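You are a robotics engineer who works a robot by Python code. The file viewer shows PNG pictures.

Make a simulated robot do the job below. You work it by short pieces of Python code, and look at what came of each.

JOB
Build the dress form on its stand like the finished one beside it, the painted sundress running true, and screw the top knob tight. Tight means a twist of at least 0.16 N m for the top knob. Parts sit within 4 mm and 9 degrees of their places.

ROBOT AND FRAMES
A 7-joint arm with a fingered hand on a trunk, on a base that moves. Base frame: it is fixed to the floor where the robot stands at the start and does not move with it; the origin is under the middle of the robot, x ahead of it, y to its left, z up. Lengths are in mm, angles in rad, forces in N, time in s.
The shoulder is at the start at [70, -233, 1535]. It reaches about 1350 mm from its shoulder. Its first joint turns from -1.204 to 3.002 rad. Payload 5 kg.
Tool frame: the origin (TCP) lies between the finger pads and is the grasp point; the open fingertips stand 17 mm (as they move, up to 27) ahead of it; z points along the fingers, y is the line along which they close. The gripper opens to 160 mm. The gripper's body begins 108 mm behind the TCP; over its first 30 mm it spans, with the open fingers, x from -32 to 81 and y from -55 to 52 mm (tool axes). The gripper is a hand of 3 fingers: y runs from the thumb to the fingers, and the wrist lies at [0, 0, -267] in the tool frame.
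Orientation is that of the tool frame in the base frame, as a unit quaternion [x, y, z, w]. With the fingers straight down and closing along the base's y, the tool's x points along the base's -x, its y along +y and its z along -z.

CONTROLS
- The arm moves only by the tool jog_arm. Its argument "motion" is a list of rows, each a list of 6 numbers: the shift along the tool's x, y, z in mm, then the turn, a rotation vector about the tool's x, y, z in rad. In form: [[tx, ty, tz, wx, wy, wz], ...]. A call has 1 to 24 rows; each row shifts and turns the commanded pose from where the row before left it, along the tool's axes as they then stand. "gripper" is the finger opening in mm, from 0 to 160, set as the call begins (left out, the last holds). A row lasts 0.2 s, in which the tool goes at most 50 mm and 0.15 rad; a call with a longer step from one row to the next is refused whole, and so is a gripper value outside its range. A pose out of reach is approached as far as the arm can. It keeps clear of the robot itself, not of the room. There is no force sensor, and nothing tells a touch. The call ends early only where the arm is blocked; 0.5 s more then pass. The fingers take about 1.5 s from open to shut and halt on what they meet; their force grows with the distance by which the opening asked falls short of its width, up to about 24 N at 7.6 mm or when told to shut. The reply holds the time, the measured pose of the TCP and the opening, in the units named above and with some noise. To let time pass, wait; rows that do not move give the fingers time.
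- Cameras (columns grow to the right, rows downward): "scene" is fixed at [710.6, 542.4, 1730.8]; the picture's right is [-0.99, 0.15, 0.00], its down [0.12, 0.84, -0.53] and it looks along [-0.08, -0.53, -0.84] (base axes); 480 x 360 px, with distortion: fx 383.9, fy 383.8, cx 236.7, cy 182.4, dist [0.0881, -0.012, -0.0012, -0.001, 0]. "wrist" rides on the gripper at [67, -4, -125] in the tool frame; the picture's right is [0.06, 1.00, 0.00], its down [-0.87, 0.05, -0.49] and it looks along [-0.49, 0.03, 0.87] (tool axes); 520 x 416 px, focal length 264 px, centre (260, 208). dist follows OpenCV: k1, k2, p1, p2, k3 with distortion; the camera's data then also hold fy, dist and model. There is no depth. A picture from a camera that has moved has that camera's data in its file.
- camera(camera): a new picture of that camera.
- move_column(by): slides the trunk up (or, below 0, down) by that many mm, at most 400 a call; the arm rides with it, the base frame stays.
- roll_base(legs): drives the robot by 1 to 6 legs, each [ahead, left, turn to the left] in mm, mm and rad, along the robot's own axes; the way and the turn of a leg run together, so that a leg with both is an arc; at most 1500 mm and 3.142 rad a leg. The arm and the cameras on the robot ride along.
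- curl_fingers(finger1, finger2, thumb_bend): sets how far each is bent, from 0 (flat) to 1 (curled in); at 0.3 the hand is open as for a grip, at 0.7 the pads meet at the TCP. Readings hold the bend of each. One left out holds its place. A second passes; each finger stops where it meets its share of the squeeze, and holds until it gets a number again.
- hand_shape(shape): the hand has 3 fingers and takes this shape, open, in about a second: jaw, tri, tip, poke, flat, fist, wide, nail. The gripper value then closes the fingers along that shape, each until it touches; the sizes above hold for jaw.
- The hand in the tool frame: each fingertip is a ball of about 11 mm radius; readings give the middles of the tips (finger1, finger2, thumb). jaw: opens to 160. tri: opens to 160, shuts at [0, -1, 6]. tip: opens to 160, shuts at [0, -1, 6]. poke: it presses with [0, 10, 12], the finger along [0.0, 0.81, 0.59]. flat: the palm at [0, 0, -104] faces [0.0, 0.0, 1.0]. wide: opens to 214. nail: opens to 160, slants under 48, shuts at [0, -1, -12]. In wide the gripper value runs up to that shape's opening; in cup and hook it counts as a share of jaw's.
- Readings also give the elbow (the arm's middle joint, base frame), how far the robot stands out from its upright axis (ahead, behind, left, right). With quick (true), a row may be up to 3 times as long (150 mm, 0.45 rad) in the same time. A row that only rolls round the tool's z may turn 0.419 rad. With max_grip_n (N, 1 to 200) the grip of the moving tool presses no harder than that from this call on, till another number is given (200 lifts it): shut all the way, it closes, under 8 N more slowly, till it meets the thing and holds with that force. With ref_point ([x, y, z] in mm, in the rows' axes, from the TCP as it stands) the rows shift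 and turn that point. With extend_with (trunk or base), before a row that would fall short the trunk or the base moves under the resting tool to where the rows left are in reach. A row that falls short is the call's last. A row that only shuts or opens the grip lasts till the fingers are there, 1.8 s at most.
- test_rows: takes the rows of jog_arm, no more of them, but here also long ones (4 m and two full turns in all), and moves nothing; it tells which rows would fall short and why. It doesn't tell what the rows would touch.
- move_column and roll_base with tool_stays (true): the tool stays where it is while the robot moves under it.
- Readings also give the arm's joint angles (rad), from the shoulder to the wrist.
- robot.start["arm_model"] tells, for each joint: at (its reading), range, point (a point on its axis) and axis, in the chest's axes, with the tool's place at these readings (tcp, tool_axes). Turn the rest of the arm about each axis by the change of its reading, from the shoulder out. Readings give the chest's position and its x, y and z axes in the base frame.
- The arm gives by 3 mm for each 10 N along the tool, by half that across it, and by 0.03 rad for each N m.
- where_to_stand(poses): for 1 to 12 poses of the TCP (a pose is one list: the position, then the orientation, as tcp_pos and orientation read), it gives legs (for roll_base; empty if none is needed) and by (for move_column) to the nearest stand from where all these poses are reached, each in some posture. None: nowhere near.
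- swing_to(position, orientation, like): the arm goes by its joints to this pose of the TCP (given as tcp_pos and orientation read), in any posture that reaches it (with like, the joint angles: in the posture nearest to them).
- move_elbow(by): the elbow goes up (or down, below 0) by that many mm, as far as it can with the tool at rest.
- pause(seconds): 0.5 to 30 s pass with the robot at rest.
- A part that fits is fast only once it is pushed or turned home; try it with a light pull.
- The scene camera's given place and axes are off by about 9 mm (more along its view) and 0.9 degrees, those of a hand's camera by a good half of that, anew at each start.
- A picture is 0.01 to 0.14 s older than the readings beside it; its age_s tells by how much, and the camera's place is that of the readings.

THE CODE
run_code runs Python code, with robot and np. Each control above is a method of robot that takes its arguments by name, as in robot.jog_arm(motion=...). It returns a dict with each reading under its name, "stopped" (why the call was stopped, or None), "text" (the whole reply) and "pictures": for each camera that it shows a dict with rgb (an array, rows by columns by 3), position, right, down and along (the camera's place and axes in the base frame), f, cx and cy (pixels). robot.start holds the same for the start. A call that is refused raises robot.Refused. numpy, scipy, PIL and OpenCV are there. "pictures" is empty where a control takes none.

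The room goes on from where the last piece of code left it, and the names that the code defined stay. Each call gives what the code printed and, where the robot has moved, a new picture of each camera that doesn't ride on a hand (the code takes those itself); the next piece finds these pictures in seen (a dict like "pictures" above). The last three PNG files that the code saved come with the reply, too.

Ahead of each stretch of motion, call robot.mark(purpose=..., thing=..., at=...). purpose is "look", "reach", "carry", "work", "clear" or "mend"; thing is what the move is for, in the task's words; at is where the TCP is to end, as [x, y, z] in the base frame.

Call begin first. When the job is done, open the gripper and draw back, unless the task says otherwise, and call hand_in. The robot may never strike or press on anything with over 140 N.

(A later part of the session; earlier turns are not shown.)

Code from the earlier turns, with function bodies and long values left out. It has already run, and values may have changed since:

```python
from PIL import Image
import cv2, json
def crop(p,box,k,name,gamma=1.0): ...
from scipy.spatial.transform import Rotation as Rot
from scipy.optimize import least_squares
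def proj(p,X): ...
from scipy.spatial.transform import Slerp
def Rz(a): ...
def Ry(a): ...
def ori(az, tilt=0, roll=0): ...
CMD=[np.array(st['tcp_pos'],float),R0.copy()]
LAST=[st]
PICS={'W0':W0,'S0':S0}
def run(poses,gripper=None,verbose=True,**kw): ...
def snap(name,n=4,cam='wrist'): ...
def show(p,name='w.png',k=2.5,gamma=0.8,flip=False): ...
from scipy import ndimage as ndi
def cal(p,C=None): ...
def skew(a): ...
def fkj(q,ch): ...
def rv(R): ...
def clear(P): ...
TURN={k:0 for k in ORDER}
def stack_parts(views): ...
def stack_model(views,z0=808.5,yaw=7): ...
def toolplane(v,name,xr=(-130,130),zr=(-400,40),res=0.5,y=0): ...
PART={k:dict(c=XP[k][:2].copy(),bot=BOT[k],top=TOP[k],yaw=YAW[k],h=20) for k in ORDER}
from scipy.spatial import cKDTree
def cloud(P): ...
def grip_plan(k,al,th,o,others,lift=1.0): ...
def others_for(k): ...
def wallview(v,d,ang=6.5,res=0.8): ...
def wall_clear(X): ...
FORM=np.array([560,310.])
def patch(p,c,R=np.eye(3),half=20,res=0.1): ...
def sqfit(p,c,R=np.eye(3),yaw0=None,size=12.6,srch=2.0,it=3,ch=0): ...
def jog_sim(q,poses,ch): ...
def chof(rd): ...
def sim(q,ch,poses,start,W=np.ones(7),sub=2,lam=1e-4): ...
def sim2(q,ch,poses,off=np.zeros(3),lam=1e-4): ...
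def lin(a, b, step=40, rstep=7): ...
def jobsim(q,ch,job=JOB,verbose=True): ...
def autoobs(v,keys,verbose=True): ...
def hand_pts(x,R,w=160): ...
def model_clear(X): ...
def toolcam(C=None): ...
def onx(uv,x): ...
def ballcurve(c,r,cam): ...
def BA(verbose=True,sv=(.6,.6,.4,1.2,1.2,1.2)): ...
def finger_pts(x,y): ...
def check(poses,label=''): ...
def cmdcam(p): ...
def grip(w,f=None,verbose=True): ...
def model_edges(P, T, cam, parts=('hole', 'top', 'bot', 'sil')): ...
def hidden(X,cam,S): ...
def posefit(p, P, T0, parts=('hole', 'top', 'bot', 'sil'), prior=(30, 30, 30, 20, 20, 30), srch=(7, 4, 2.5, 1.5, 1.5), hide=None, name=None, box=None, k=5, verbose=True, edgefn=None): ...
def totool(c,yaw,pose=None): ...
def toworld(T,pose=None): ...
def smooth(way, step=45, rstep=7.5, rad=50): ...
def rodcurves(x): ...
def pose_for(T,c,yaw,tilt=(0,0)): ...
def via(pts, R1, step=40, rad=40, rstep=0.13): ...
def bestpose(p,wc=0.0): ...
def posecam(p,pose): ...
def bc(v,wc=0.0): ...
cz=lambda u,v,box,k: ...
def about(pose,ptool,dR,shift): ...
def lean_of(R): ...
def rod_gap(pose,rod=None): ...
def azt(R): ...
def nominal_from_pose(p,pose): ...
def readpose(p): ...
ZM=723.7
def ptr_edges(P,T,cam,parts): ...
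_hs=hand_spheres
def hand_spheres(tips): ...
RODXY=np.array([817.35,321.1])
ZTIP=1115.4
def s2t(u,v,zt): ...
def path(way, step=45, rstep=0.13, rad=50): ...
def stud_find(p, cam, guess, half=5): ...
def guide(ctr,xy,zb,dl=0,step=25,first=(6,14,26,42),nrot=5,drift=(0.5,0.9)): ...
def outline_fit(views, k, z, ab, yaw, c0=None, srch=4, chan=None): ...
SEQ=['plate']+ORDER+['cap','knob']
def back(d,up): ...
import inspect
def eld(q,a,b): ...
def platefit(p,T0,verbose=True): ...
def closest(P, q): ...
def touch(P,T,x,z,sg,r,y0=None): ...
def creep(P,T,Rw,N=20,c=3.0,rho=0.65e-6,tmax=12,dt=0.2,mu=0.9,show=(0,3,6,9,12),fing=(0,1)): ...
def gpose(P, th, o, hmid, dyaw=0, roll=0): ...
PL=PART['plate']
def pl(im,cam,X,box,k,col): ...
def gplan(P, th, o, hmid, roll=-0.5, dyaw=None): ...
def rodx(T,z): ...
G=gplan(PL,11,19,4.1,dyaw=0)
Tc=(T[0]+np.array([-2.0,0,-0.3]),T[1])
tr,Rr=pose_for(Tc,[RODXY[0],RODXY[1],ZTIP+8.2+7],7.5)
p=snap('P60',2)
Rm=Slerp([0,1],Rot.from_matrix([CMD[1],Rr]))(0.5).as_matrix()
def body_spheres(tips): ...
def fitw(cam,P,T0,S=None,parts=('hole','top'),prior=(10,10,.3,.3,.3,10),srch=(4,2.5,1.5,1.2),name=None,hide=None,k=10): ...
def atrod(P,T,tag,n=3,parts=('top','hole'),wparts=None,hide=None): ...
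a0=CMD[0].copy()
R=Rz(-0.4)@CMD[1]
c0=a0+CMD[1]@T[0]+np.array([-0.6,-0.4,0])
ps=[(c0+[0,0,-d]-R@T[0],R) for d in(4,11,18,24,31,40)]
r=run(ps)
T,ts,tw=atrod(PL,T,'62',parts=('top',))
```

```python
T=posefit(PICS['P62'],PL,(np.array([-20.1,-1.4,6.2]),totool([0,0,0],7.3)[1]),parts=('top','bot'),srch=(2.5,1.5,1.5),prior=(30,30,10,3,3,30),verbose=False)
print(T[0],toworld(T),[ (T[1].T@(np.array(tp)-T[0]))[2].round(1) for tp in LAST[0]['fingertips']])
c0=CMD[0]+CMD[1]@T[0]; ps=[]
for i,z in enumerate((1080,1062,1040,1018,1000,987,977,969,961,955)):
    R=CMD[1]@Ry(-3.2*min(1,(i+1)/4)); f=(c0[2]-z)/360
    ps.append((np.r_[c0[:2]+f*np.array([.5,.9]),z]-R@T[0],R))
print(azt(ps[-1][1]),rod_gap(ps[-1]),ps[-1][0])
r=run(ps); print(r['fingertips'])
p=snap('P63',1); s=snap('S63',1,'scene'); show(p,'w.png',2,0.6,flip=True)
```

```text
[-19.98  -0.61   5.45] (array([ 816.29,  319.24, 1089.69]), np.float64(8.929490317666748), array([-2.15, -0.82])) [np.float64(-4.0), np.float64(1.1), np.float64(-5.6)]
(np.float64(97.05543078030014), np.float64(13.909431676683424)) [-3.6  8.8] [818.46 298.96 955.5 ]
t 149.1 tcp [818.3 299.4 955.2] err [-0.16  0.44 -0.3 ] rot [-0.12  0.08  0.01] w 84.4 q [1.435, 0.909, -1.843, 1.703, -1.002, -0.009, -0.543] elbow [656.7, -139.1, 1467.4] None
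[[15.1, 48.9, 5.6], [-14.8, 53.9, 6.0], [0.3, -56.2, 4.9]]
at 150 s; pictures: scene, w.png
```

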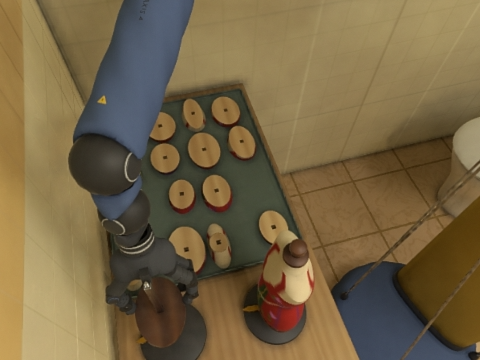

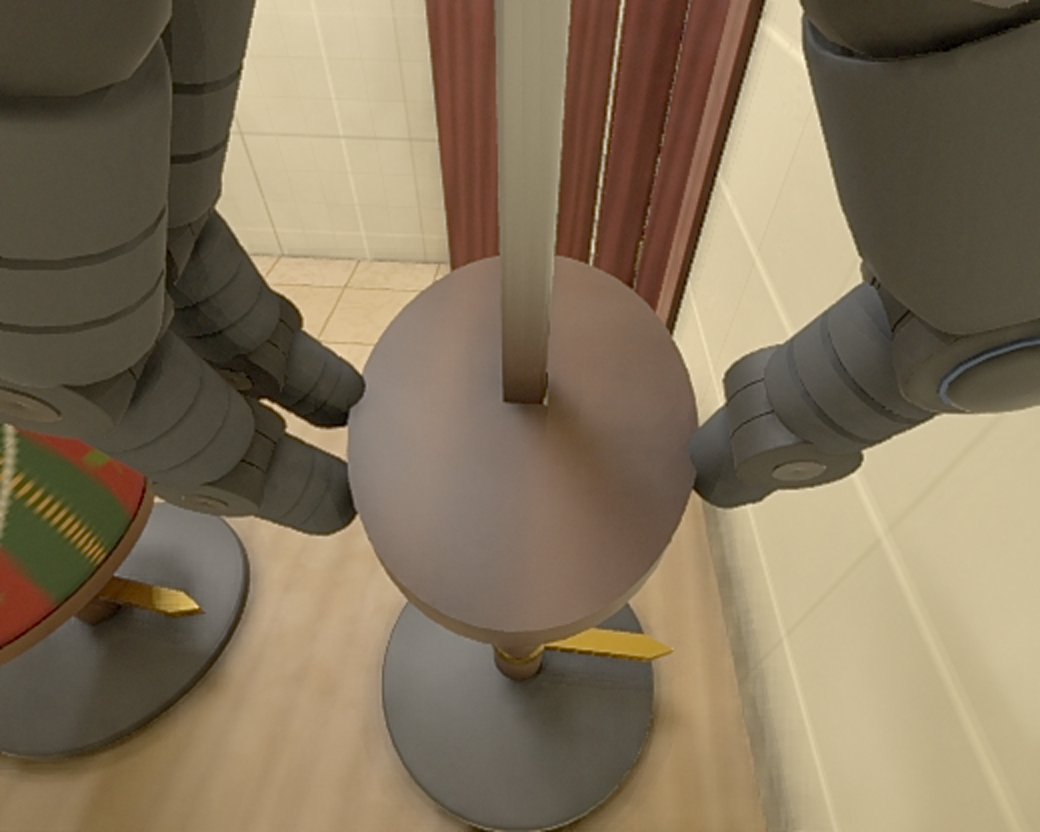

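```python
T=(np.array([-20.2,-1.4,6.1]),T[1]); c0=CMD[0]+CMD[1]@T[0]; R=CMD[1]; ps=[]
for z in(940,915,888,861,838,822,813,809.5):
    f=(c0[2]-z)/360; ps.append((np.r_[c0[:2]+f*np.array([.5,.9]),z]-R@T[0],R))
qn=np.array(LAST[0]['joint angles']); ch=chof(LAST[0]); Q,E=sim2(qn,ch,ps,fkj(qn,ch)[0]-CMD[0]); print(E[-1]); print(fkj(Q[-1],ch))
```

```text
[  0.    91.76 141.69  17.91 114.63]
(array([813.68, 301.83, 815.68]), array([[ 0.12, -0.99, -0.04],
       [-0.96, -0.12,  0.24],
       [-0.24,  0.01, -0.97]]), array([[ 120.9 ,  190.37, 1527.78],
       [ 154.21,  108.92, 1527.6 ],
       [ 302.23,   36.34, 1492.79],
       [ 658.14, -102.23, 1392.35],
       [ 829.39,  214.84, 1165.64],
       [ 823.54,  238.47, 1074.58],
       [ 821.52,  251.54, 1021.19]]), array([[ 659.38,  264.12,  346.49, -561.94,  181.59, -230.28,    0.01],
       [ 268.22, -827.84,  489.16,  353.37,  304.45,  128.43,   -0.04],
       [ 683.47,   20.34,  453.51,   96.03,   67.53,   40.2 ,   -0.01],
       [   0.38,   -0.28,    0.88,    0.39,    0.86,    0.5 ,   -0.04],
       [  -0.93,   -0.11,   -0.43,    0.39,   -0.47,    0.84,    0.24],
       [  -0.  ,   -0.95,   -0.21,    0.84,   -0.18,    0.19,   -0.97]]))
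at 150 s; pictures: none, as the robot has not moved
```

```python
r=run(ps); print(r['fingertips'])
p=snap('P64',2); s=snap('S64',2,'scene'); show(p,'w.png',2,0.6,flip=True)
Image.fromarray(crop(s['rgb'],(90,220,240,360),6,None,0.7)).save('s.png')
```

```text
t 156.2 tcp [819.3 298.6 810.4] err [ 0.64 -0.72 -0.18] rot [-0.12  0.08  0.01] w 83.1 q [1.246, 0.817, -1.88, 1.504, -0.822, -0.038, -0.66] elbow [655.7, -101.5, 1397.8] None
[[15.2, 48.5, 5.9], [-14.8, 52.9, 6.3], [0.3, -56.2, 4.9]]
at 156 s; pictures: scene, w.png, s.png
```

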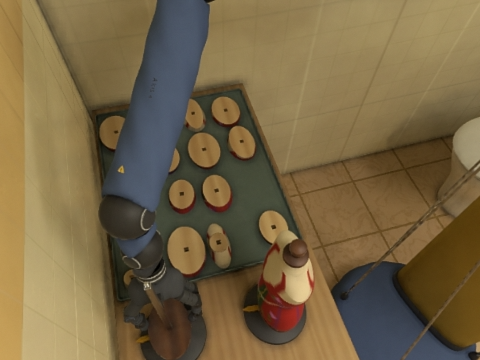

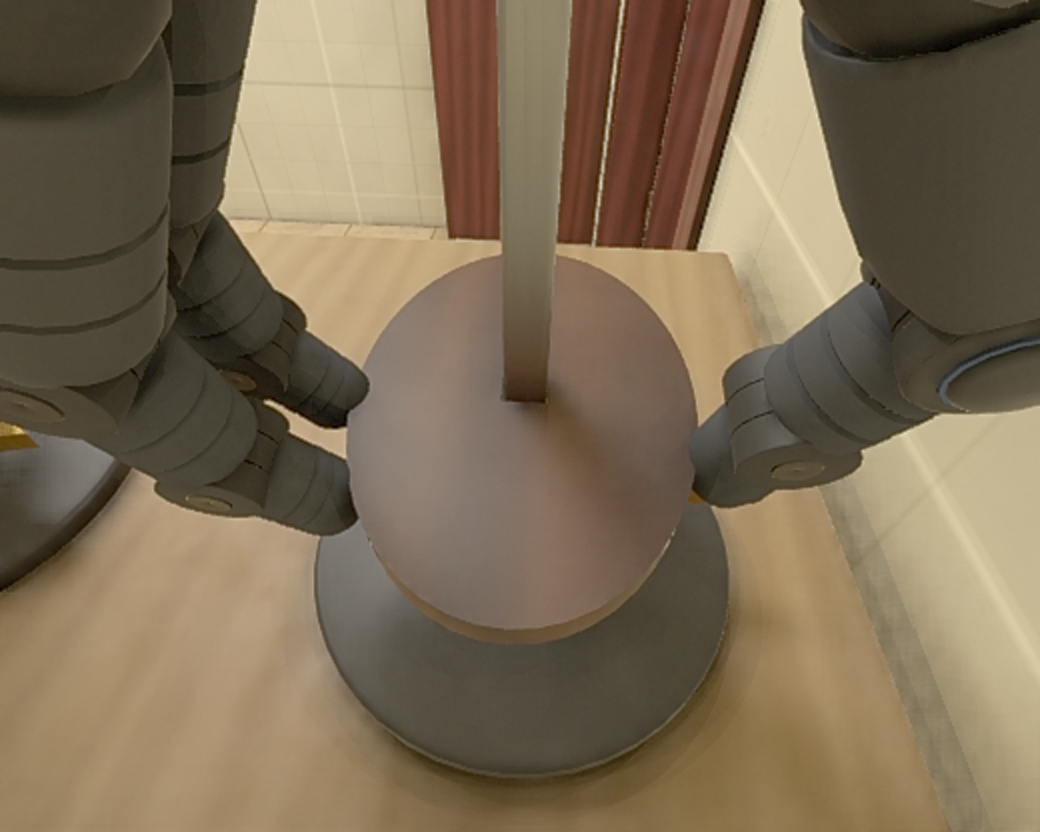

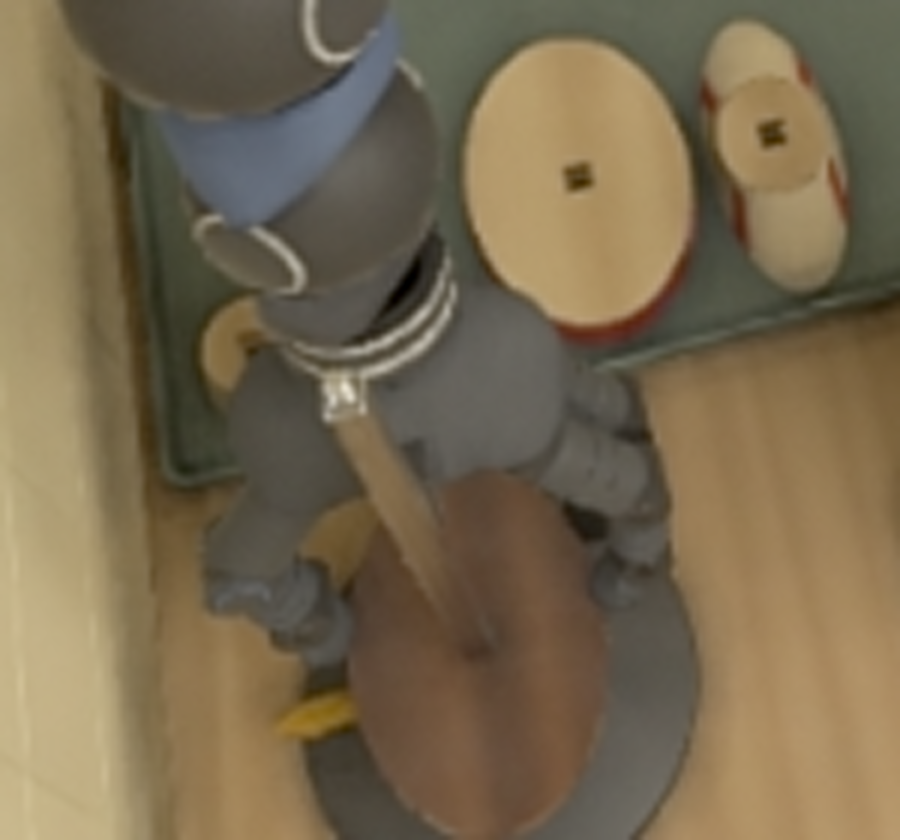

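```python
for k in('P61','P63','P64'):
    Tq=posefit(PICS[k],PL,(np.array([-20.3,-1.4,6.1]),totool([0,0,0],7.5,PICS['P61']['cmd'])[1]),parts=('top',),srch=(2,1.5,1.2),prior=(30,30,10,3,3,30),verbose=False,hide=lambda uv,lab:(np.abs(uv[:,0]-256)<16)&(uv[:,1]>200))
    print(k,Tq[0],toworld(Tq,bestpose(PICS[k])))
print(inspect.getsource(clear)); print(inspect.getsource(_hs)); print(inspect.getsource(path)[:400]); print(TURN,SEQ)
def slice_plan(k,th=15,o=17,dyaw=0,low=12.0,az=None,extra=3.0,verbose=True):
    P=PART[k]; g=gplan(P,th,o,low+15*np.sin(np.radians(th)),roll=0,dyaw=dyaw)
    yaw=P['yaw']-TURN[k] if az is None else az
    t,R=pose_for(g['T'],[*P['c'],ZM+P['h']],yaw); oth=others_for(k); own=cKDTree(cloud(P))
    W=max(g['ys'][:2].max(),-g['ys'][2]-1)*2-22+2*extra
    best=None
    for sh in np.arange(-4,4.1,.5):
        tt=t+R[:,1]*sh; cl=[]
        for x,y,r in((15,W/2+11,11),(-15,W/2+11,11),(0,-W/2-12,12)):
            Fp=np.vstack([finger_pts(x,y)@R.T+tt+[0,0,dz] for dz in(0,4,8,14)]); cl.append((own.query(Fp)[0].min()-r,oth.query(Fp)[0].min()-r))
        cl=np.array(cl); sc=cl.min()-.15*abs(sh)
        if best is None or sc>best[0]: best=(sc,sh,cl)
    sh=best[1]; T=(g['T'][0]-[0,sh,0],g['T'][1]); t=t+R[:,1]*sh
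    if verbose: print(k,'az %.1f w %.1f W %.1f'%(azt(R)[0],g['w'],W),'ys',g['ys'],'shift',sh,'clear own',best[2][:,0].round(1),'other',best[2][:,1].round(1),'rod@palm',rodx(T,-104),'t',t)
    return dict(k=k,T=T,t=t,R=R,W=W,w=g['w'],yaw=yaw,P=P)
for k in 'FALHJIKEB':
    g=slice_plan(k); print('    ',creep(g['P'],g['T'],g['R'],N=20,c=1.0,show=(4,8,12)))
```

```text
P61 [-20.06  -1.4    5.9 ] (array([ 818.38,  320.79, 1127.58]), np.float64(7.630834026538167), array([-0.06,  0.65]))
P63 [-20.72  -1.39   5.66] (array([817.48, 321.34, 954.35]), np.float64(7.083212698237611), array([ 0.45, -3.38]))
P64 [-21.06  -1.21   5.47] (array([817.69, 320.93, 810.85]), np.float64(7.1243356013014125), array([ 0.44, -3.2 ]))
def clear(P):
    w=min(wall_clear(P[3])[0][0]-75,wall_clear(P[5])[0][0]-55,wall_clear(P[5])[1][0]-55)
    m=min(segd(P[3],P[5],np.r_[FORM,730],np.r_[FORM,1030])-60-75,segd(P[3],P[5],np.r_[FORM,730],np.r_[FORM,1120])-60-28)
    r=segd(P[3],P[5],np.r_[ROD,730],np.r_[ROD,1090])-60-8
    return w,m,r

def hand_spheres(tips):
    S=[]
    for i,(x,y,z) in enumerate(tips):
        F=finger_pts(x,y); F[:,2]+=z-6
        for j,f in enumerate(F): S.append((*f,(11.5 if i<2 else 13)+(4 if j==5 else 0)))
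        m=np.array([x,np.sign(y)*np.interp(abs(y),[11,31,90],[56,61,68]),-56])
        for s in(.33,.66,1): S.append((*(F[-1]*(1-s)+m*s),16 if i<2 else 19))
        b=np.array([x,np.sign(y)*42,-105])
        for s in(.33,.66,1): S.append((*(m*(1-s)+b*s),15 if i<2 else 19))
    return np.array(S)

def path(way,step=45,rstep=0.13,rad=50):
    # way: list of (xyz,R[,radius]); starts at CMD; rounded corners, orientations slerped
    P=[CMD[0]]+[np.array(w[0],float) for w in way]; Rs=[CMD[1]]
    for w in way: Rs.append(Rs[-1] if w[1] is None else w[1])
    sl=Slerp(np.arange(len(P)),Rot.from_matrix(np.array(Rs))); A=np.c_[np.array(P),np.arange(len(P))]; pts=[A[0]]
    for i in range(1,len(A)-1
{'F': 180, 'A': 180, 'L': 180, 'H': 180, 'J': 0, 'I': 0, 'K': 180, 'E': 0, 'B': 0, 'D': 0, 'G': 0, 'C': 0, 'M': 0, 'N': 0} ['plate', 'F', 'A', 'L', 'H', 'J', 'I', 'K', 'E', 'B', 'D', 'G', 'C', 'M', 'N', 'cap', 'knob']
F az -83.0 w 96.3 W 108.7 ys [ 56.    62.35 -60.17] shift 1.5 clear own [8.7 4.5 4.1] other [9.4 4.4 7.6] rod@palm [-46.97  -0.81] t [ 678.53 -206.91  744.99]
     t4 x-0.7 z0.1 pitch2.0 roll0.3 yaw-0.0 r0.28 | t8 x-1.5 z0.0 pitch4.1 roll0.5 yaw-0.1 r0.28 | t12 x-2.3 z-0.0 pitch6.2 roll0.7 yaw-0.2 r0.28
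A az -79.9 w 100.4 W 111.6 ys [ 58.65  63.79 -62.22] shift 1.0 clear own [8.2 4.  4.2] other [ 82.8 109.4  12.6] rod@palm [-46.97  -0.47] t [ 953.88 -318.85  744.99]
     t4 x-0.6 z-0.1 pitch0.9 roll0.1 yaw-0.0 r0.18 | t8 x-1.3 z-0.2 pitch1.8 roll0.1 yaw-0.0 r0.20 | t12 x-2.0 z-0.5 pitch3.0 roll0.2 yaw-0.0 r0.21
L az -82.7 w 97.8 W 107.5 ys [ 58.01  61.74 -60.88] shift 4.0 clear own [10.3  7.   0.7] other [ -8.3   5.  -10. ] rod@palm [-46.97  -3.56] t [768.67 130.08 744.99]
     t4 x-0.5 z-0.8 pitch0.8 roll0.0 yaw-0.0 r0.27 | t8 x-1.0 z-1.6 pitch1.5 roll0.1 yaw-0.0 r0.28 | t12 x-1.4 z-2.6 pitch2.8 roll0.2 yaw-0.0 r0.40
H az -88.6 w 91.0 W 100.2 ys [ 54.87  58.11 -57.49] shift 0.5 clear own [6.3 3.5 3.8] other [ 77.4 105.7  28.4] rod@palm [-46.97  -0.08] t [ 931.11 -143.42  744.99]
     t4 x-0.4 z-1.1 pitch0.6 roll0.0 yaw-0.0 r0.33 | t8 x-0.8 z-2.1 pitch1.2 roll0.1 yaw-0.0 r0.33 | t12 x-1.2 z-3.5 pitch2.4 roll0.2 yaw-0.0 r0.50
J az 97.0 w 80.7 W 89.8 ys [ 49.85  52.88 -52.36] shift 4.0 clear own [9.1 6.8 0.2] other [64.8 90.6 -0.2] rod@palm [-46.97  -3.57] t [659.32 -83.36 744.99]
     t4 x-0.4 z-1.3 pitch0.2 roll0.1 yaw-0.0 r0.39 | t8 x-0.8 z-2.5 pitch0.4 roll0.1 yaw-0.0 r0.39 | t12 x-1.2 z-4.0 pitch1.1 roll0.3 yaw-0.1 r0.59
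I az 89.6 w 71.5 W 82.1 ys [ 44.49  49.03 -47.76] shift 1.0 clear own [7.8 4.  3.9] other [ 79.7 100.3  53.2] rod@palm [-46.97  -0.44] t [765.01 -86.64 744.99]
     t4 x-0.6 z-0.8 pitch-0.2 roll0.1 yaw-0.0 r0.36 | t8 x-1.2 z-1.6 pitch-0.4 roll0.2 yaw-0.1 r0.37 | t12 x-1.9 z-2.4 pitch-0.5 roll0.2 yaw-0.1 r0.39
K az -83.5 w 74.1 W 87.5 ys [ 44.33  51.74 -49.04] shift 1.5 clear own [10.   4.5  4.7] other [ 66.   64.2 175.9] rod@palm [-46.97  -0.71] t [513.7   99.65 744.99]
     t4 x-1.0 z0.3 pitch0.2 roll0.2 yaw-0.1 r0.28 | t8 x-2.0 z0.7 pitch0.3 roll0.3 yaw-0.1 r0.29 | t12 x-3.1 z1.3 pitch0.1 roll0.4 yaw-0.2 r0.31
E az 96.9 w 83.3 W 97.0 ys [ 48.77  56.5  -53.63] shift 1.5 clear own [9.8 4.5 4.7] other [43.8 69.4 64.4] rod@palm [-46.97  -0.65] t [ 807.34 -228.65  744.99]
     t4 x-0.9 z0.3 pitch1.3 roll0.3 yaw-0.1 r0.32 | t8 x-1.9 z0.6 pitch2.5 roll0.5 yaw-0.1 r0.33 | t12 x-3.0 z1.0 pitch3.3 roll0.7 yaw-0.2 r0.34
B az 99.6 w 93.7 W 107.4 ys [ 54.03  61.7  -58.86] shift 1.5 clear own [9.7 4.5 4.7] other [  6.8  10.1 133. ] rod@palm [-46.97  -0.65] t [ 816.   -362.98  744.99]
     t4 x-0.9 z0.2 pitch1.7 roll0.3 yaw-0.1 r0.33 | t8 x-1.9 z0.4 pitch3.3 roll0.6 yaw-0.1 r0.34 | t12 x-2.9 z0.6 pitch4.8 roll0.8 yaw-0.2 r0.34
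at 156 s; pictures: none, as the robot has not moved
```

```python
def hover_of(g,h=36): return g['t']+[0,0,h]
def partfit(p,P,T0,parts=('hole','top','bot'),name=None,prior=(30,30,10,.7,.7,10),srch=(7,4,2.5,1.5,1.5)):
    return posefit(p,P,T0,parts=parts,prior=prior,srch=srch,name=name,verbose=False)
def tipinfo(P,T,tips):
    o=[]
    for tp,r in zip(tips,(11,11,12)):
        q=T[1].T@(np.array(tp)-T[0]); X,d=closest(P,q); o.append('h%.1f gap%.1f'%(q[2]+P['h'],d-r))
    return ' '.join(o)
g=slice_plan('F'); hv=hover_of(g)
b=back(70,28)
ps=[(CMD[0].copy(),CMD[1])]+path([(b,CMD[1],35),([770,100,865],ori(7,13),120),(hv+[0,25,55],ori(-70,15),45),(hv,g['R'])],rstep=0.14)
if check(ps):
    robot.mark(purpose='clear',thing='hem plate',at=[float(v) for v in b])
    # one call up to the start of the free way, so that the mark changes there
    print(len(ps)); print([ (t.round(),round(azt(R)[0])) for t,R in ps])
```

```text
F az -83.0 w 96.3 W 108.7 ys [ 56.    62.35 -60.17] shift 1.5 clear own [8.7 4.5 4.1] other [9.4 4.4 7.6] rod@palm [-46.97  -0.81] t [ 678.53 -206.91  744.99]
 n 27 err 0.0 arm clear [ 91. 143.  20.] hand-model 126 swing 112..131 marg [1.69 1.16 0.68 0.61 0.49 1.44 0.86] qend [ 0.94  1.36 -1.77  1.7  -0.92 -0.44  2.14]
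    every row is in reach
27
[(array([819., 299., 811.]), 97), (array([821., 279., 819.]), 97), (array([824., 238., 834.]), 97), (array([821., 219., 840.]), 92), (array([818., 210., 842.]), 84), (array([814., 200., 845.]), 76), (array([809., 188., 847.]), 68), (array([804., 177., 849.]), 60), (array([799., 166., 852.]), 53), (array([794., 154., 854.]), 45), (array([789., 142., 856.]), 37), (array([783., 128., 857.]), 29), (array([778., 113., 858.]), 22), (array([772.,  98., 859.]), 14), (array([765.,  80., 859.]), 6), (array([758.,  59., 858.]), -2), (array([749.,  35., 857.]), -10), (array([741.,  10., 855.]), -17), (array([732., -18., 853.]), -25), (array([722., -46., 850.]), -33), (array([713., -75., 847.]), -41), (array([ 704., -103.,  844.]), -49), (array([ 695., -132.,  841.]), -56), (array([ 687., -155.,  838.]), -64), (array([ 681., -177.,  829.]), -72), (array([ 679., -199.,  797.]), -79), (array([ 679., -207.,  781.]), -83)]
at 156 s; pictures: scene
```

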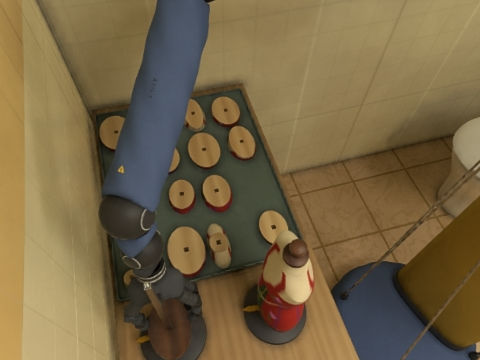

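```python
def release(thing,W,d=62,up=24):
    b=back(d,up); a=CMD[0].copy(); R=CMD[1]
    robot.mark(purpose='clear',thing=thing,at=[float(v) for v in b])
    return run([(a,R)]+[(a+(b-a)*s,R) for s in(.2,.65,1)],gripper=W,max_grip_n=200)
release('hem plate',109)
p=snap('P65',3); s=snap('S65',3,'scene'); show(p,'a.png',2,0.6,flip=True)
ps=path([([775,95,862],ori(7,13),120),(hv+[0,25,50],ori(-70,15),45),(hv+[0,0,8],g['R'],6),(hv,g['R'])],rstep=0.146)
if check(ps):
    robot.mark(purpose='reach',thing='slice F (lowest body slice)',at=[float(v) for v in g['t']])
    run(ps); p=snap('P66',4)
    T=partfit(p,g['P'],totool([*g['P']['c'],ZM+20-1.5],g['yaw']),parts=('hole','top'),name='f.png'); print(toworld(T),g['P']['c'],g['yaw'])
```

```text
t 159.3 tcp [825.2 235.4 833.9] err [-1.08 -2.39 -0.68] rot [-0.2  -0.01 -0.  ] w 108.5 q [1.283, 0.916, -1.899, 1.552, -0.829, -0.01, -0.707] elbow [638.1, -149.0, 1420.4] None
 n 23 err 0.0 arm clear [102. 152.  91.] hand-model 138 swing 113..131 marg [1.69 1.16 0.68 0.61 0.5  1.44 0.86] qend [ 0.95  1.36 -1.77  1.7  -0.92 -0.44  2.15]
    every row is in reach
t 165.1 tcp [ 678.6 -208.1  782. ] err [ 0.07 -1.19  1.01] rot [-0.15  0.09 -0.06] w 108.5 q [0.909, 1.36, -1.723, 1.702, -0.935, -0.454, 2.145] elbow [467.5, -344.2, 1439.2] None
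(array([ 679.75, -224.2 ,  741.5 ]), np.float64(-173.25891386322016), array([-0.25, -0.06])) [ 679.97 -225.32] -173.0
at 165 s; pictures: scene, a.png, f.png
```

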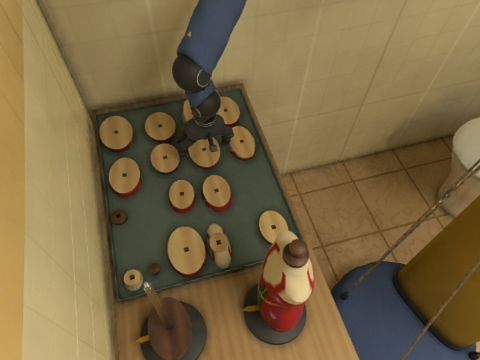

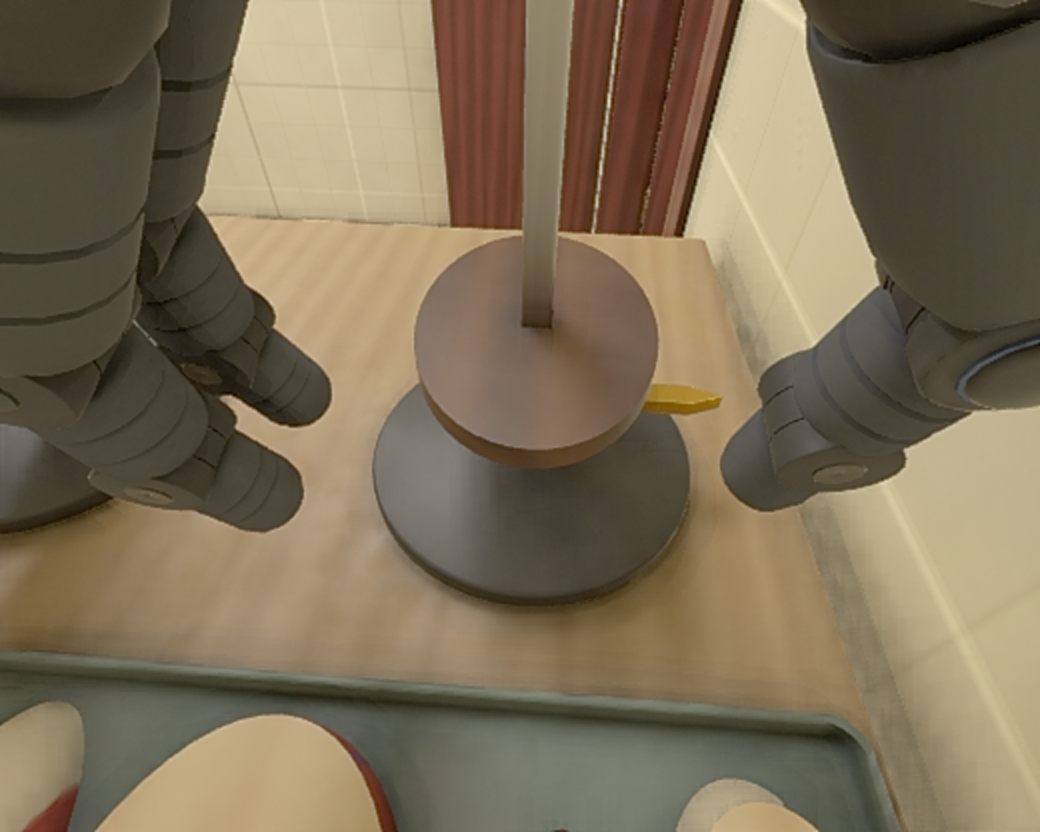

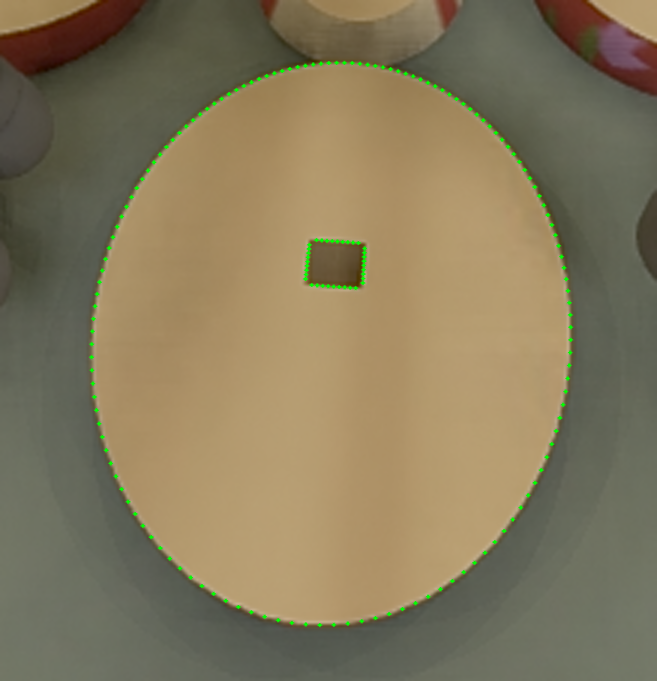

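```python
p=PICS['P65']; Tq=posefit(p,PL,totool([*RODXY,809],7.5),parts=('top','bot'),srch=(3,2,1.5,1.2),prior=(30,30,10,1,1,30),hide=lambda uv,lab:(np.abs(uv[:,0]-250)<12)&(uv[:,1]>255)); print('plate',toworld(Tq,bestpose(p)))
for pk in('P46','P53','P54','P50'):
    p=PICS[pk]; bp=bestpose(p)
    for k in('J','I'):
        Tq=posefit(p,PART[k],totool([*PART[k]['c'],745],PART[k]['yaw'],bp),parts=('top','hole'),srch=(5,3,2,1.5,1.2),prior=(30,30,10,.5,.5,10),verbose=False)
        # thickness from the bottom edge
        cam=dict(toolcam(),rgb=p['rgb']); img=np.sqrt(np.clip(p['rgb'],0,255)*255); sc=[]; hs=np.arange(15,24,.1)
        for h in hs:
            v=[]
            for d in(-.5,.5):
                M,_,_=model_edges(dict(PART[k],h=h+d),Tq,cam,('bot',)); X=M@Tq[1].T+Tq[0]; uv=proj(cam,X); n=len(uv); uv=uv[np.argsort(uv[:,1])[:15]]
                v.append(np.stack([ndi.map_coordinates(img[...,i],[uv[:,1],uv[:,0]],order=1) for i in range(3)],-1).mean(0))
            sc.append(np.linalg.norm(v[0]-v[1]))
        print(pk,k,toworld(Tq,bp),'h %.1f'%hs[np.argmax(sc)])
p=PICS['P66']; show(p,'w.png',2.2,0.6,flip=True)
```

```text
fit dx [0. 0. 0. 0. 0. 0.] sd [30. 30. 10.  1.  1. 30.] n 0 medres {}
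plate (array([ 687.97, -291.95,  874.13]), np.float64(-172.33452040188226), array([0.29, 1.23]))
P46 J (array([661.66, -63.92, 743.32]), np.float64(7.045816074818858), array([-0.46, -0.29])) h 19.7
P46 I (array([768.86, -67.28, 742.64]), np.float64(-1.9956679241807032), array([-0.06, -0.02])) h 15.0
P53 J (array([661.27, -64.55, 743.24]), np.float64(6.904249648846121), array([-0.54, -0.17])) h 19.5
P53 I (array([768.91, -68.18, 742.35]), np.float64(-1.0824619582240016), array([ 0.07, -0.01])) h 15.0
P54 J (array([661.37, -64.75, 743.03]), np.float64(6.8978996218648865), array([-0.5 , -0.22])) h 15.4
P54 I (array([767.58, -68.13, 743.17]), np.float64(-1.2554354788113442), array([-0.6 ,  0.01])) h 15.0
P50 J (array([662.24, -65.19, 743.62]), np.float64(6.912971376047133), array([-0.5, -0.2])) h 19.7
P50 I (array([768.41, -68.67, 743.7 ]), np.float64(-1.4467253472509187), array([-0.59,  0.16])) h 15.7
at 165 s; pictures: w.png
```

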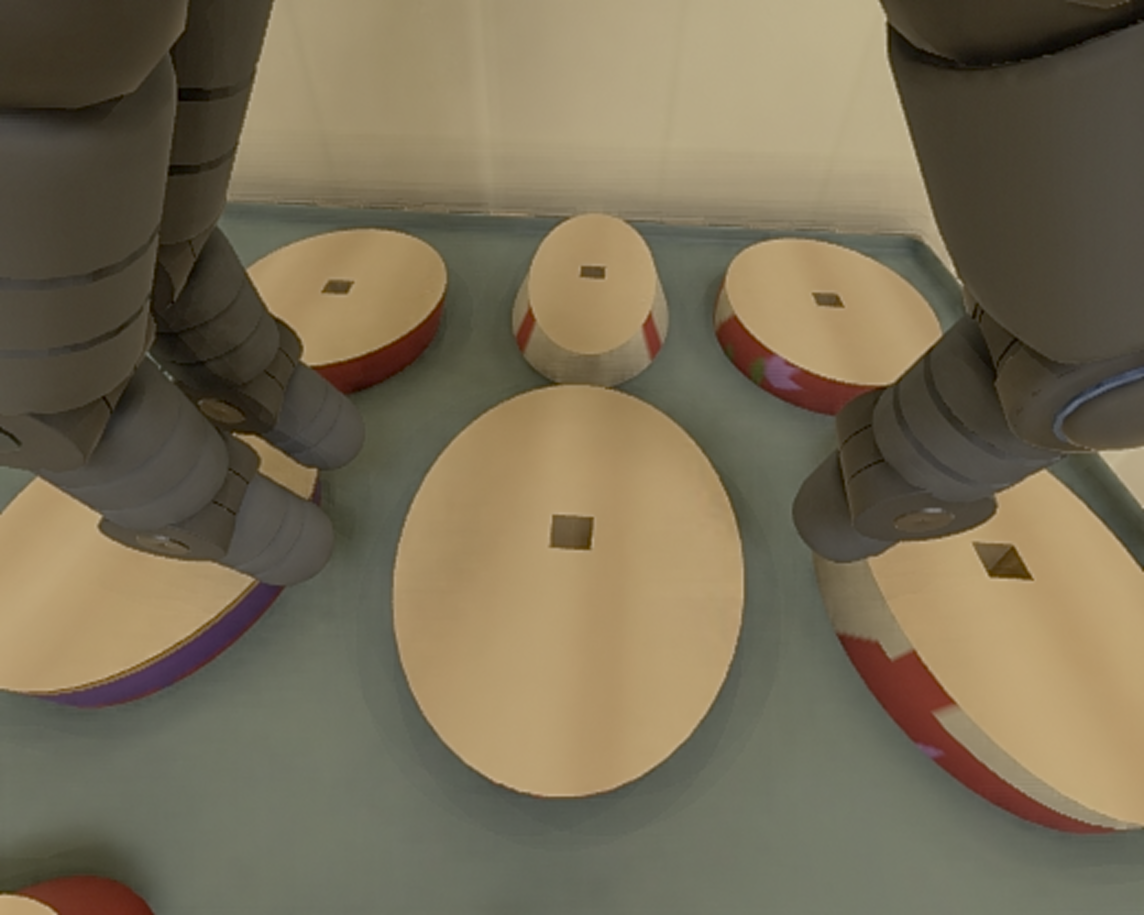

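```python
def slice_plan(k,th=11,o=20,dyaw=0,low=14.9,extra=3.0,roll=-1.2,verbose=True,turn=None,flip=0,shmax=4):
    P=PART[k]; g=gplan(P,th,o,low+15*np.sin(np.radians(th))+.4+ (roll/57.3)*55,roll=roll,dyaw=dyaw)
    yaw=P['yaw']-(TURN[k] if turn is None else turn)+flip
    t,R=pose_for(g['T'],[*P['c'],743.4],yaw); oth=others_for(k); own=cKDTree(cloud(P))
    W=max(g['ys'][:2].max(),-g['ys'][2]-1)*2-22+2*extra
    best=None
    for sh in np.arange(-shmax,shmax+.1,.5):
        tt=t+R[:,1]*sh; cl=[]
        for x,y,r in((15,W/2+11,11),(-15,W/2+11,11),(0,-W/2-12,12)):
            Fp=np.vstack([finger_pts(x,y)@R.T+tt+[0,0,dz] for dz in(0,4,8,14)]); cl.append((own.query(Fp)[0].min()-r,oth.query(Fp)[0].min()-r))
        cl=np.array(cl); sc=cl.min()-.15*abs(sh)
        if best is None or sc>best[0]: best=(sc,sh,cl)
    sh=best[1]; T=(g['T'][0]-[0,sh,0],g['T'][1]); t=t+R[:,1]*sh
    tips=[(15,W/2+11,6),(-15,W/2+11,6),(0,-W/2-12,5)]
    if verbose: print(k,'az %.1f w %.1f W %.1f'%(azt(R)[0],g['w'],W),'shift',sh,'own',best[2][:,0].round(1),'other',best[2][:,1].round(1),'rod@palm',rodx(T,-104),tipinfo(P,T,tips))
    return dict(k=k,T=T,t=t,R=R,W=W,w=g['w'],yaw=yaw,P=P)
def descend(g,T,tag,W=None):
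    c,yw,_=toworld(T); t,R=pose_for(g['T'],c,yw); a=CMD[0].copy(); sl=Slerp([0,1],Rot.from_matrix([CMD[1],R]))
    ps=[(np.r_[a[:2]+(t-a)[:2]*s,t[2]+(a[2]-t[2])*u],sl(s).as_matrix()) for s,u in((.5,.88),(.95,.62),(1,.3),(1,.08),(1,0))]
    r=run(ps,gripper=W); p=snap('P'+tag,3); T=partfit(p,g['P'],g['T'],parts=g.get('parts',('hole','top')),name='f.png',srch=(4,2.5,1.5,1.5))
    print('dT',T[0]-g['T'][0],np.degrees(rv(T[1]@g['T'][1].T)),tipinfo(g['P'],T,r['fingertips'])); return T
g=slice_plan('F'); print(creep(g['P'],g['T'],g['R'],N=20,c=1.0,show=(4,8,12)))
T=descend(g,T,'67'); show(PICS['P67'],'w.png',2,0.6,flip=True)
```

```text
F az -83.0 w 95.7 W 108.2 shift 1.5 own [9.6 4.5 4.1] other [10.9  5.   8.2] rod@palm [-41.69   1.35] h15.1 gap10.1 h20.8 gap4.5 h16.3 gap4.6
t4 x-0.7 z-1.0 pitch4.2 roll0.4 yaw-0.0 r0.38 | t8 x-1.2 z-2.6 pitch9.6 roll1.0 yaw-0.1 r0.56 | SLIP 11.6
t 166.4 tcp [ 678.2 -204.2  744.9] err [ 0.1  -1.03  0.86] rot [-0.45  0.03  0.05] w 108.5 q [0.873, 1.339, -1.758, 1.644, -0.791, -0.394, 2.091] elbow [473.8, -337.5, 1426.2] None
dT [-0.55  0.18 -0.97] [-0.25  0.31  0.07] h14.3 gap9.9 h19.3 gap4.2 h15.5 gap4.9
at 166 s; pictures: scene, f.png, w.png
```

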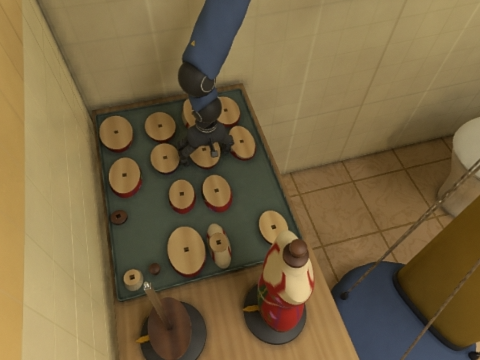

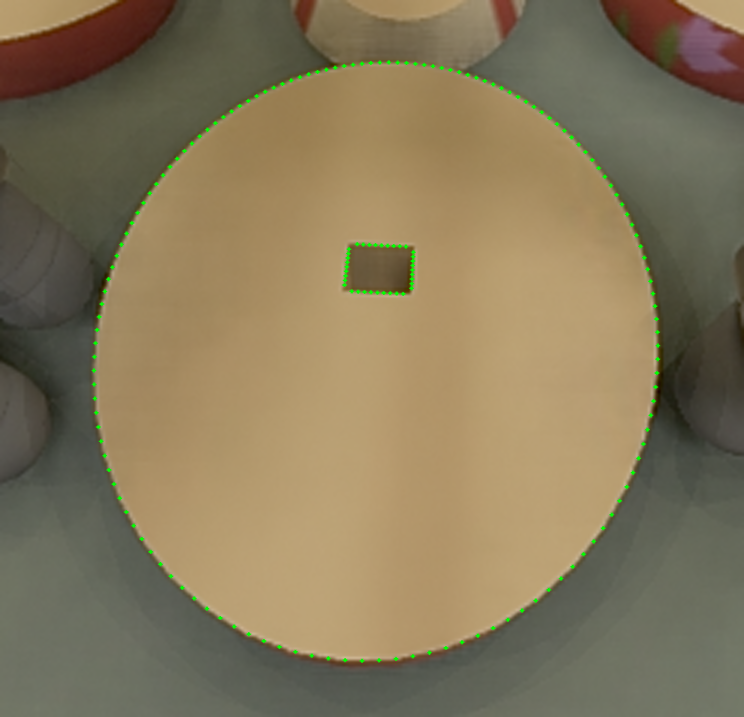

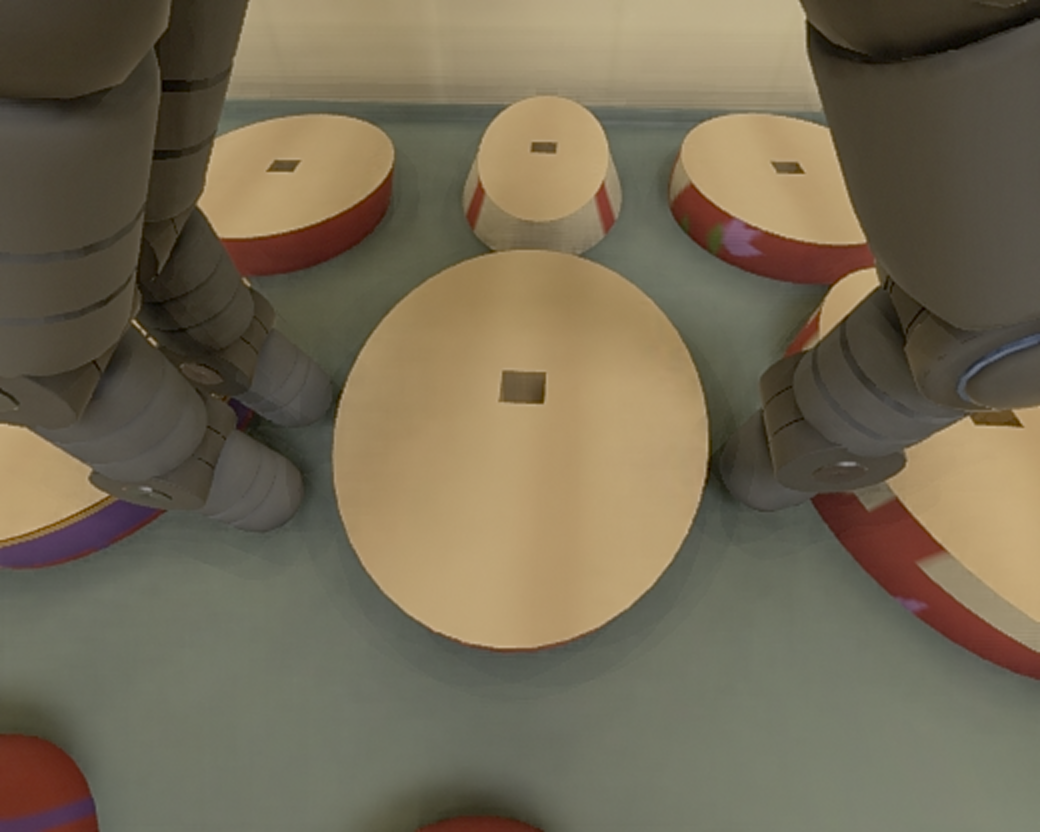

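```python
def inhand(g,T,tag,n=2,**kw):
    p=snap('P'+tag,n); T2=partfit(p,g['P'],T,parts=g.get('parts',('hole','top')),prior=(30,30,10,4,4,10),srch=kw.get('srch',(4,2.5,1.5,1.5)),name='f.png')
    print('T',T2[0],'turn',np.degrees(rv(T2[1]@g['T'][1].T)),tipinfo(g['P'],T2,p['read']['fingertips'])); return T2
grip(0,22); T=inhand(g,T,'68')
tr,Rr=pose_for(T,[*RODXY,ZTIP+20+7],7.5)
robot.mark(purpose='carry',thing='slice F (lowest body slice)',at=[float(v) for v in tr])
r=run([(CMD[0]+[0,0,z],CMD[1]) for z in(5,18,32)]); T=inhand(g,T,'69')
```

```text
grip t 167.7 w 92.0 tips [[15.4, 50.4, 6.6], [-14.2, 57.5, 6.6], [-0.5, -61.9, 5.1]] bend [0.5, 0.46, 0.46] err [ 0.5  -1.13  1.36] None
T [-20.62  -2.6    6.06] turn [-0.22  0.3   0.05] h13.3 gap-1.3 h19.2 gap-1.4 h16.0 gap-1.0
t 168.8 tcp [ 677.7 -205.1  778.3] err [-0.4  -1.93  2.26] rot [-0.44 -0.13  0.07] w 87.2 q [0.894, 1.381, -1.73, 1.698, -0.841, -0.401, 2.1] elbow [460.4, -352.8, 1447.0] None
T [-21.14  -2.01   6.14] turn [ 0.17  1.83 -0.17] h13.0 gap-3.0 h20.5 gap-3.8 h15.3 gap-4.3
at 169 s; pictures: scene, f.png
```

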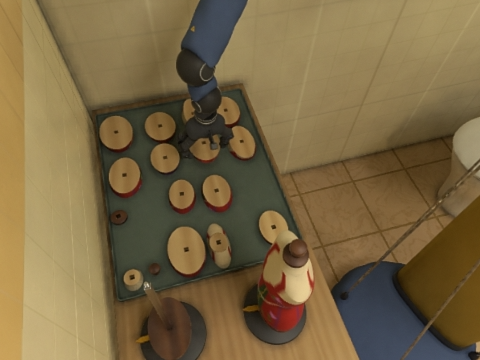

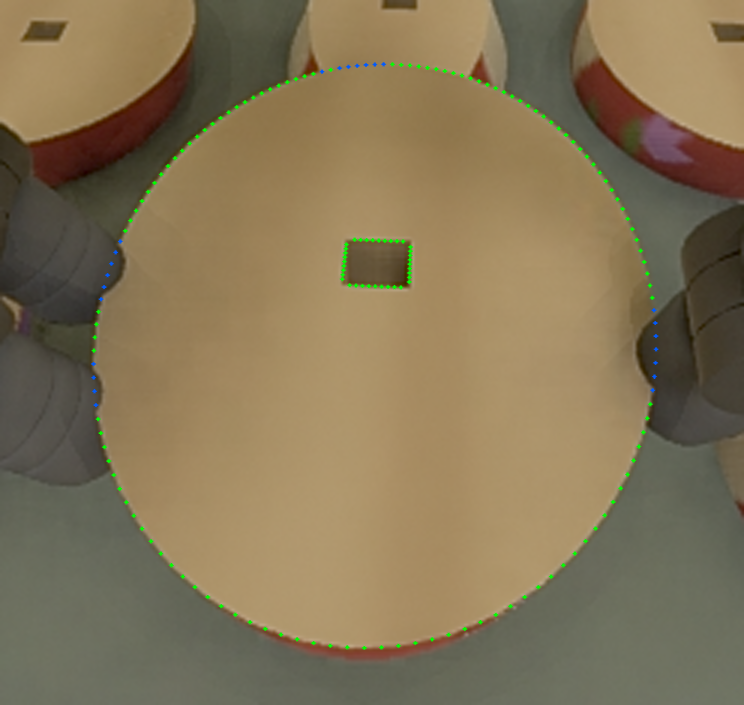

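```python
r=robot.pause(seconds=1.0); LAST[0]=r; print(r['time_s'],r['width'],r['fingertips']); T=inhand(g,T,'70')
```

```text
169.8 87.2 [[15.1, 48.9, 6.3], [-15.1, 55.7, 5.7], [0.0, -57.5, 4.8]]
T [-21.14  -2.06   6.21] turn [ 0.14  1.97 -0.21] h13.0 gap-2.9 h20.5 gap-3.7 h15.3 gap-4.4
at 170 s; pictures: scene, f.png
```

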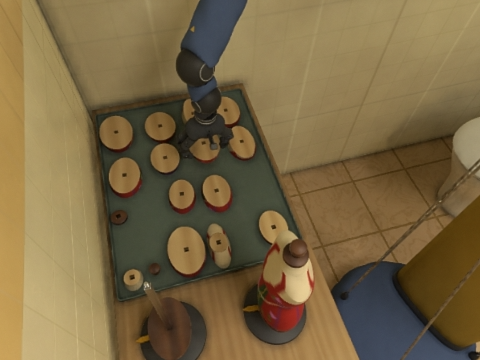

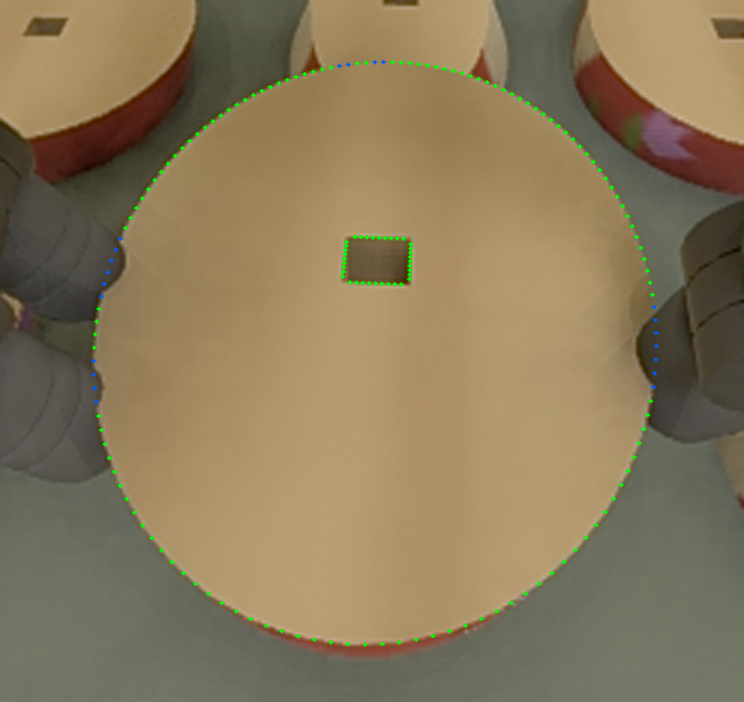

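```python
def carry_path(g,T,lift=0,gap=7,fyaw=7.5,via=None,creepp=0.5):
    Tp=(T[0]+[-.3,0,.2],Ry(creepp)@T[1]); h=g['P']['h']
    tr,Rr=pose_for(Tp,[*RODXY,ZTIP+h+gap+1.5],fyaw); y0=toworld(T)[1]; d=(fyaw-y0+90)%360-90   # turn to the left by up to 270
    Rm=pose_for(Tp,[0,0,0],y0+d*.55)[1]; a=CMD[0]; c0=a+CMD[1]@T[0]; way=[]
    if lift: way.append((a+[0,0,lift+14],CMD[1],14))
    u=np.r_[(tr-a)[:2]/np.linalg.norm((tr-a)[:2]),0]
    mid=(a+tr)/2 if via is None else np.array(via,float); mid[2]=a[2]+(tr[2]-a[2])*.66+15
    way+=[(mid,Rm,140),(tr-u*70+[0,0,22],pose_for(Tp,[0,0,0],y0+d*.93)[1],60),(tr+[0,0,16],Rr,14),(tr,Rr)]
    ps=path(way,rstep=0.146)
    C=np.array([t+R@T[0] for t,R in ps]); dr=np.hypot(*(C[:,:2]-RODXY).T); low=C[:,2]-h<ZTIP+3
    print('carry n',len(ps),'rod gap',(dr[low]-g['P']['top'][0]-9).min().round(),'model gap',(np.hypot(*(C[:,:2]-FORM).T)-75-g['P']['top'][0]).min().round(),'wall gap',min(wall_clear(c)[0][0] for c in C).round()-g['P']['top'][0],'end',azt(Rr))
    return ps
ps=carry_path(g,T)
if check(ps):
    r=run(ps); T,ts,tw=atrod(g['P'],T,'71',n=2,wparts=('top','hole'))
```

```text
carry n 24 rod gap 40.0 model gap 104.0 wall gap 230.6 end (np.float64(97.2295224367626), np.float64(13.534297547483497))
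 n 24 err 0.0 arm clear [ 88. 264. 265.] hand-model 140 swing 96..130 marg [1.49 1.13 0.84 0.43 0.07 1.51 0.96] qend [ 1.46  0.96 -1.49  1.79 -1.38  0.07 -0.48]
    every row is in reach
t 175.3 tcp [ 817.8  299.6 1146.5] err [-0.47  0.91  1.31] rot [-0.2   0.01  0.12] w 87.1 q [1.602, 0.958, -1.71, 1.812, -1.26, 0.108, -0.45] elbow [646.0, -161.0, 1552.3] None
T [-21.71  -2.02   6.73] | cmd (array([ 817.25,  321.43, 1143.65]), np.float64(7.560325234017916), array([-0.14, -0.26])) | read [ 816.9   321.83 1144.  ] 7.6 [-0.15 -0.15]
scene [ 817.28  320.25 1144.02] yaw 8.0 163 0.08 off rod: scene [-0.07 -0.85] read [-0.45  0.73]
at 175 s; pictures: scene, f.png, s.png
```

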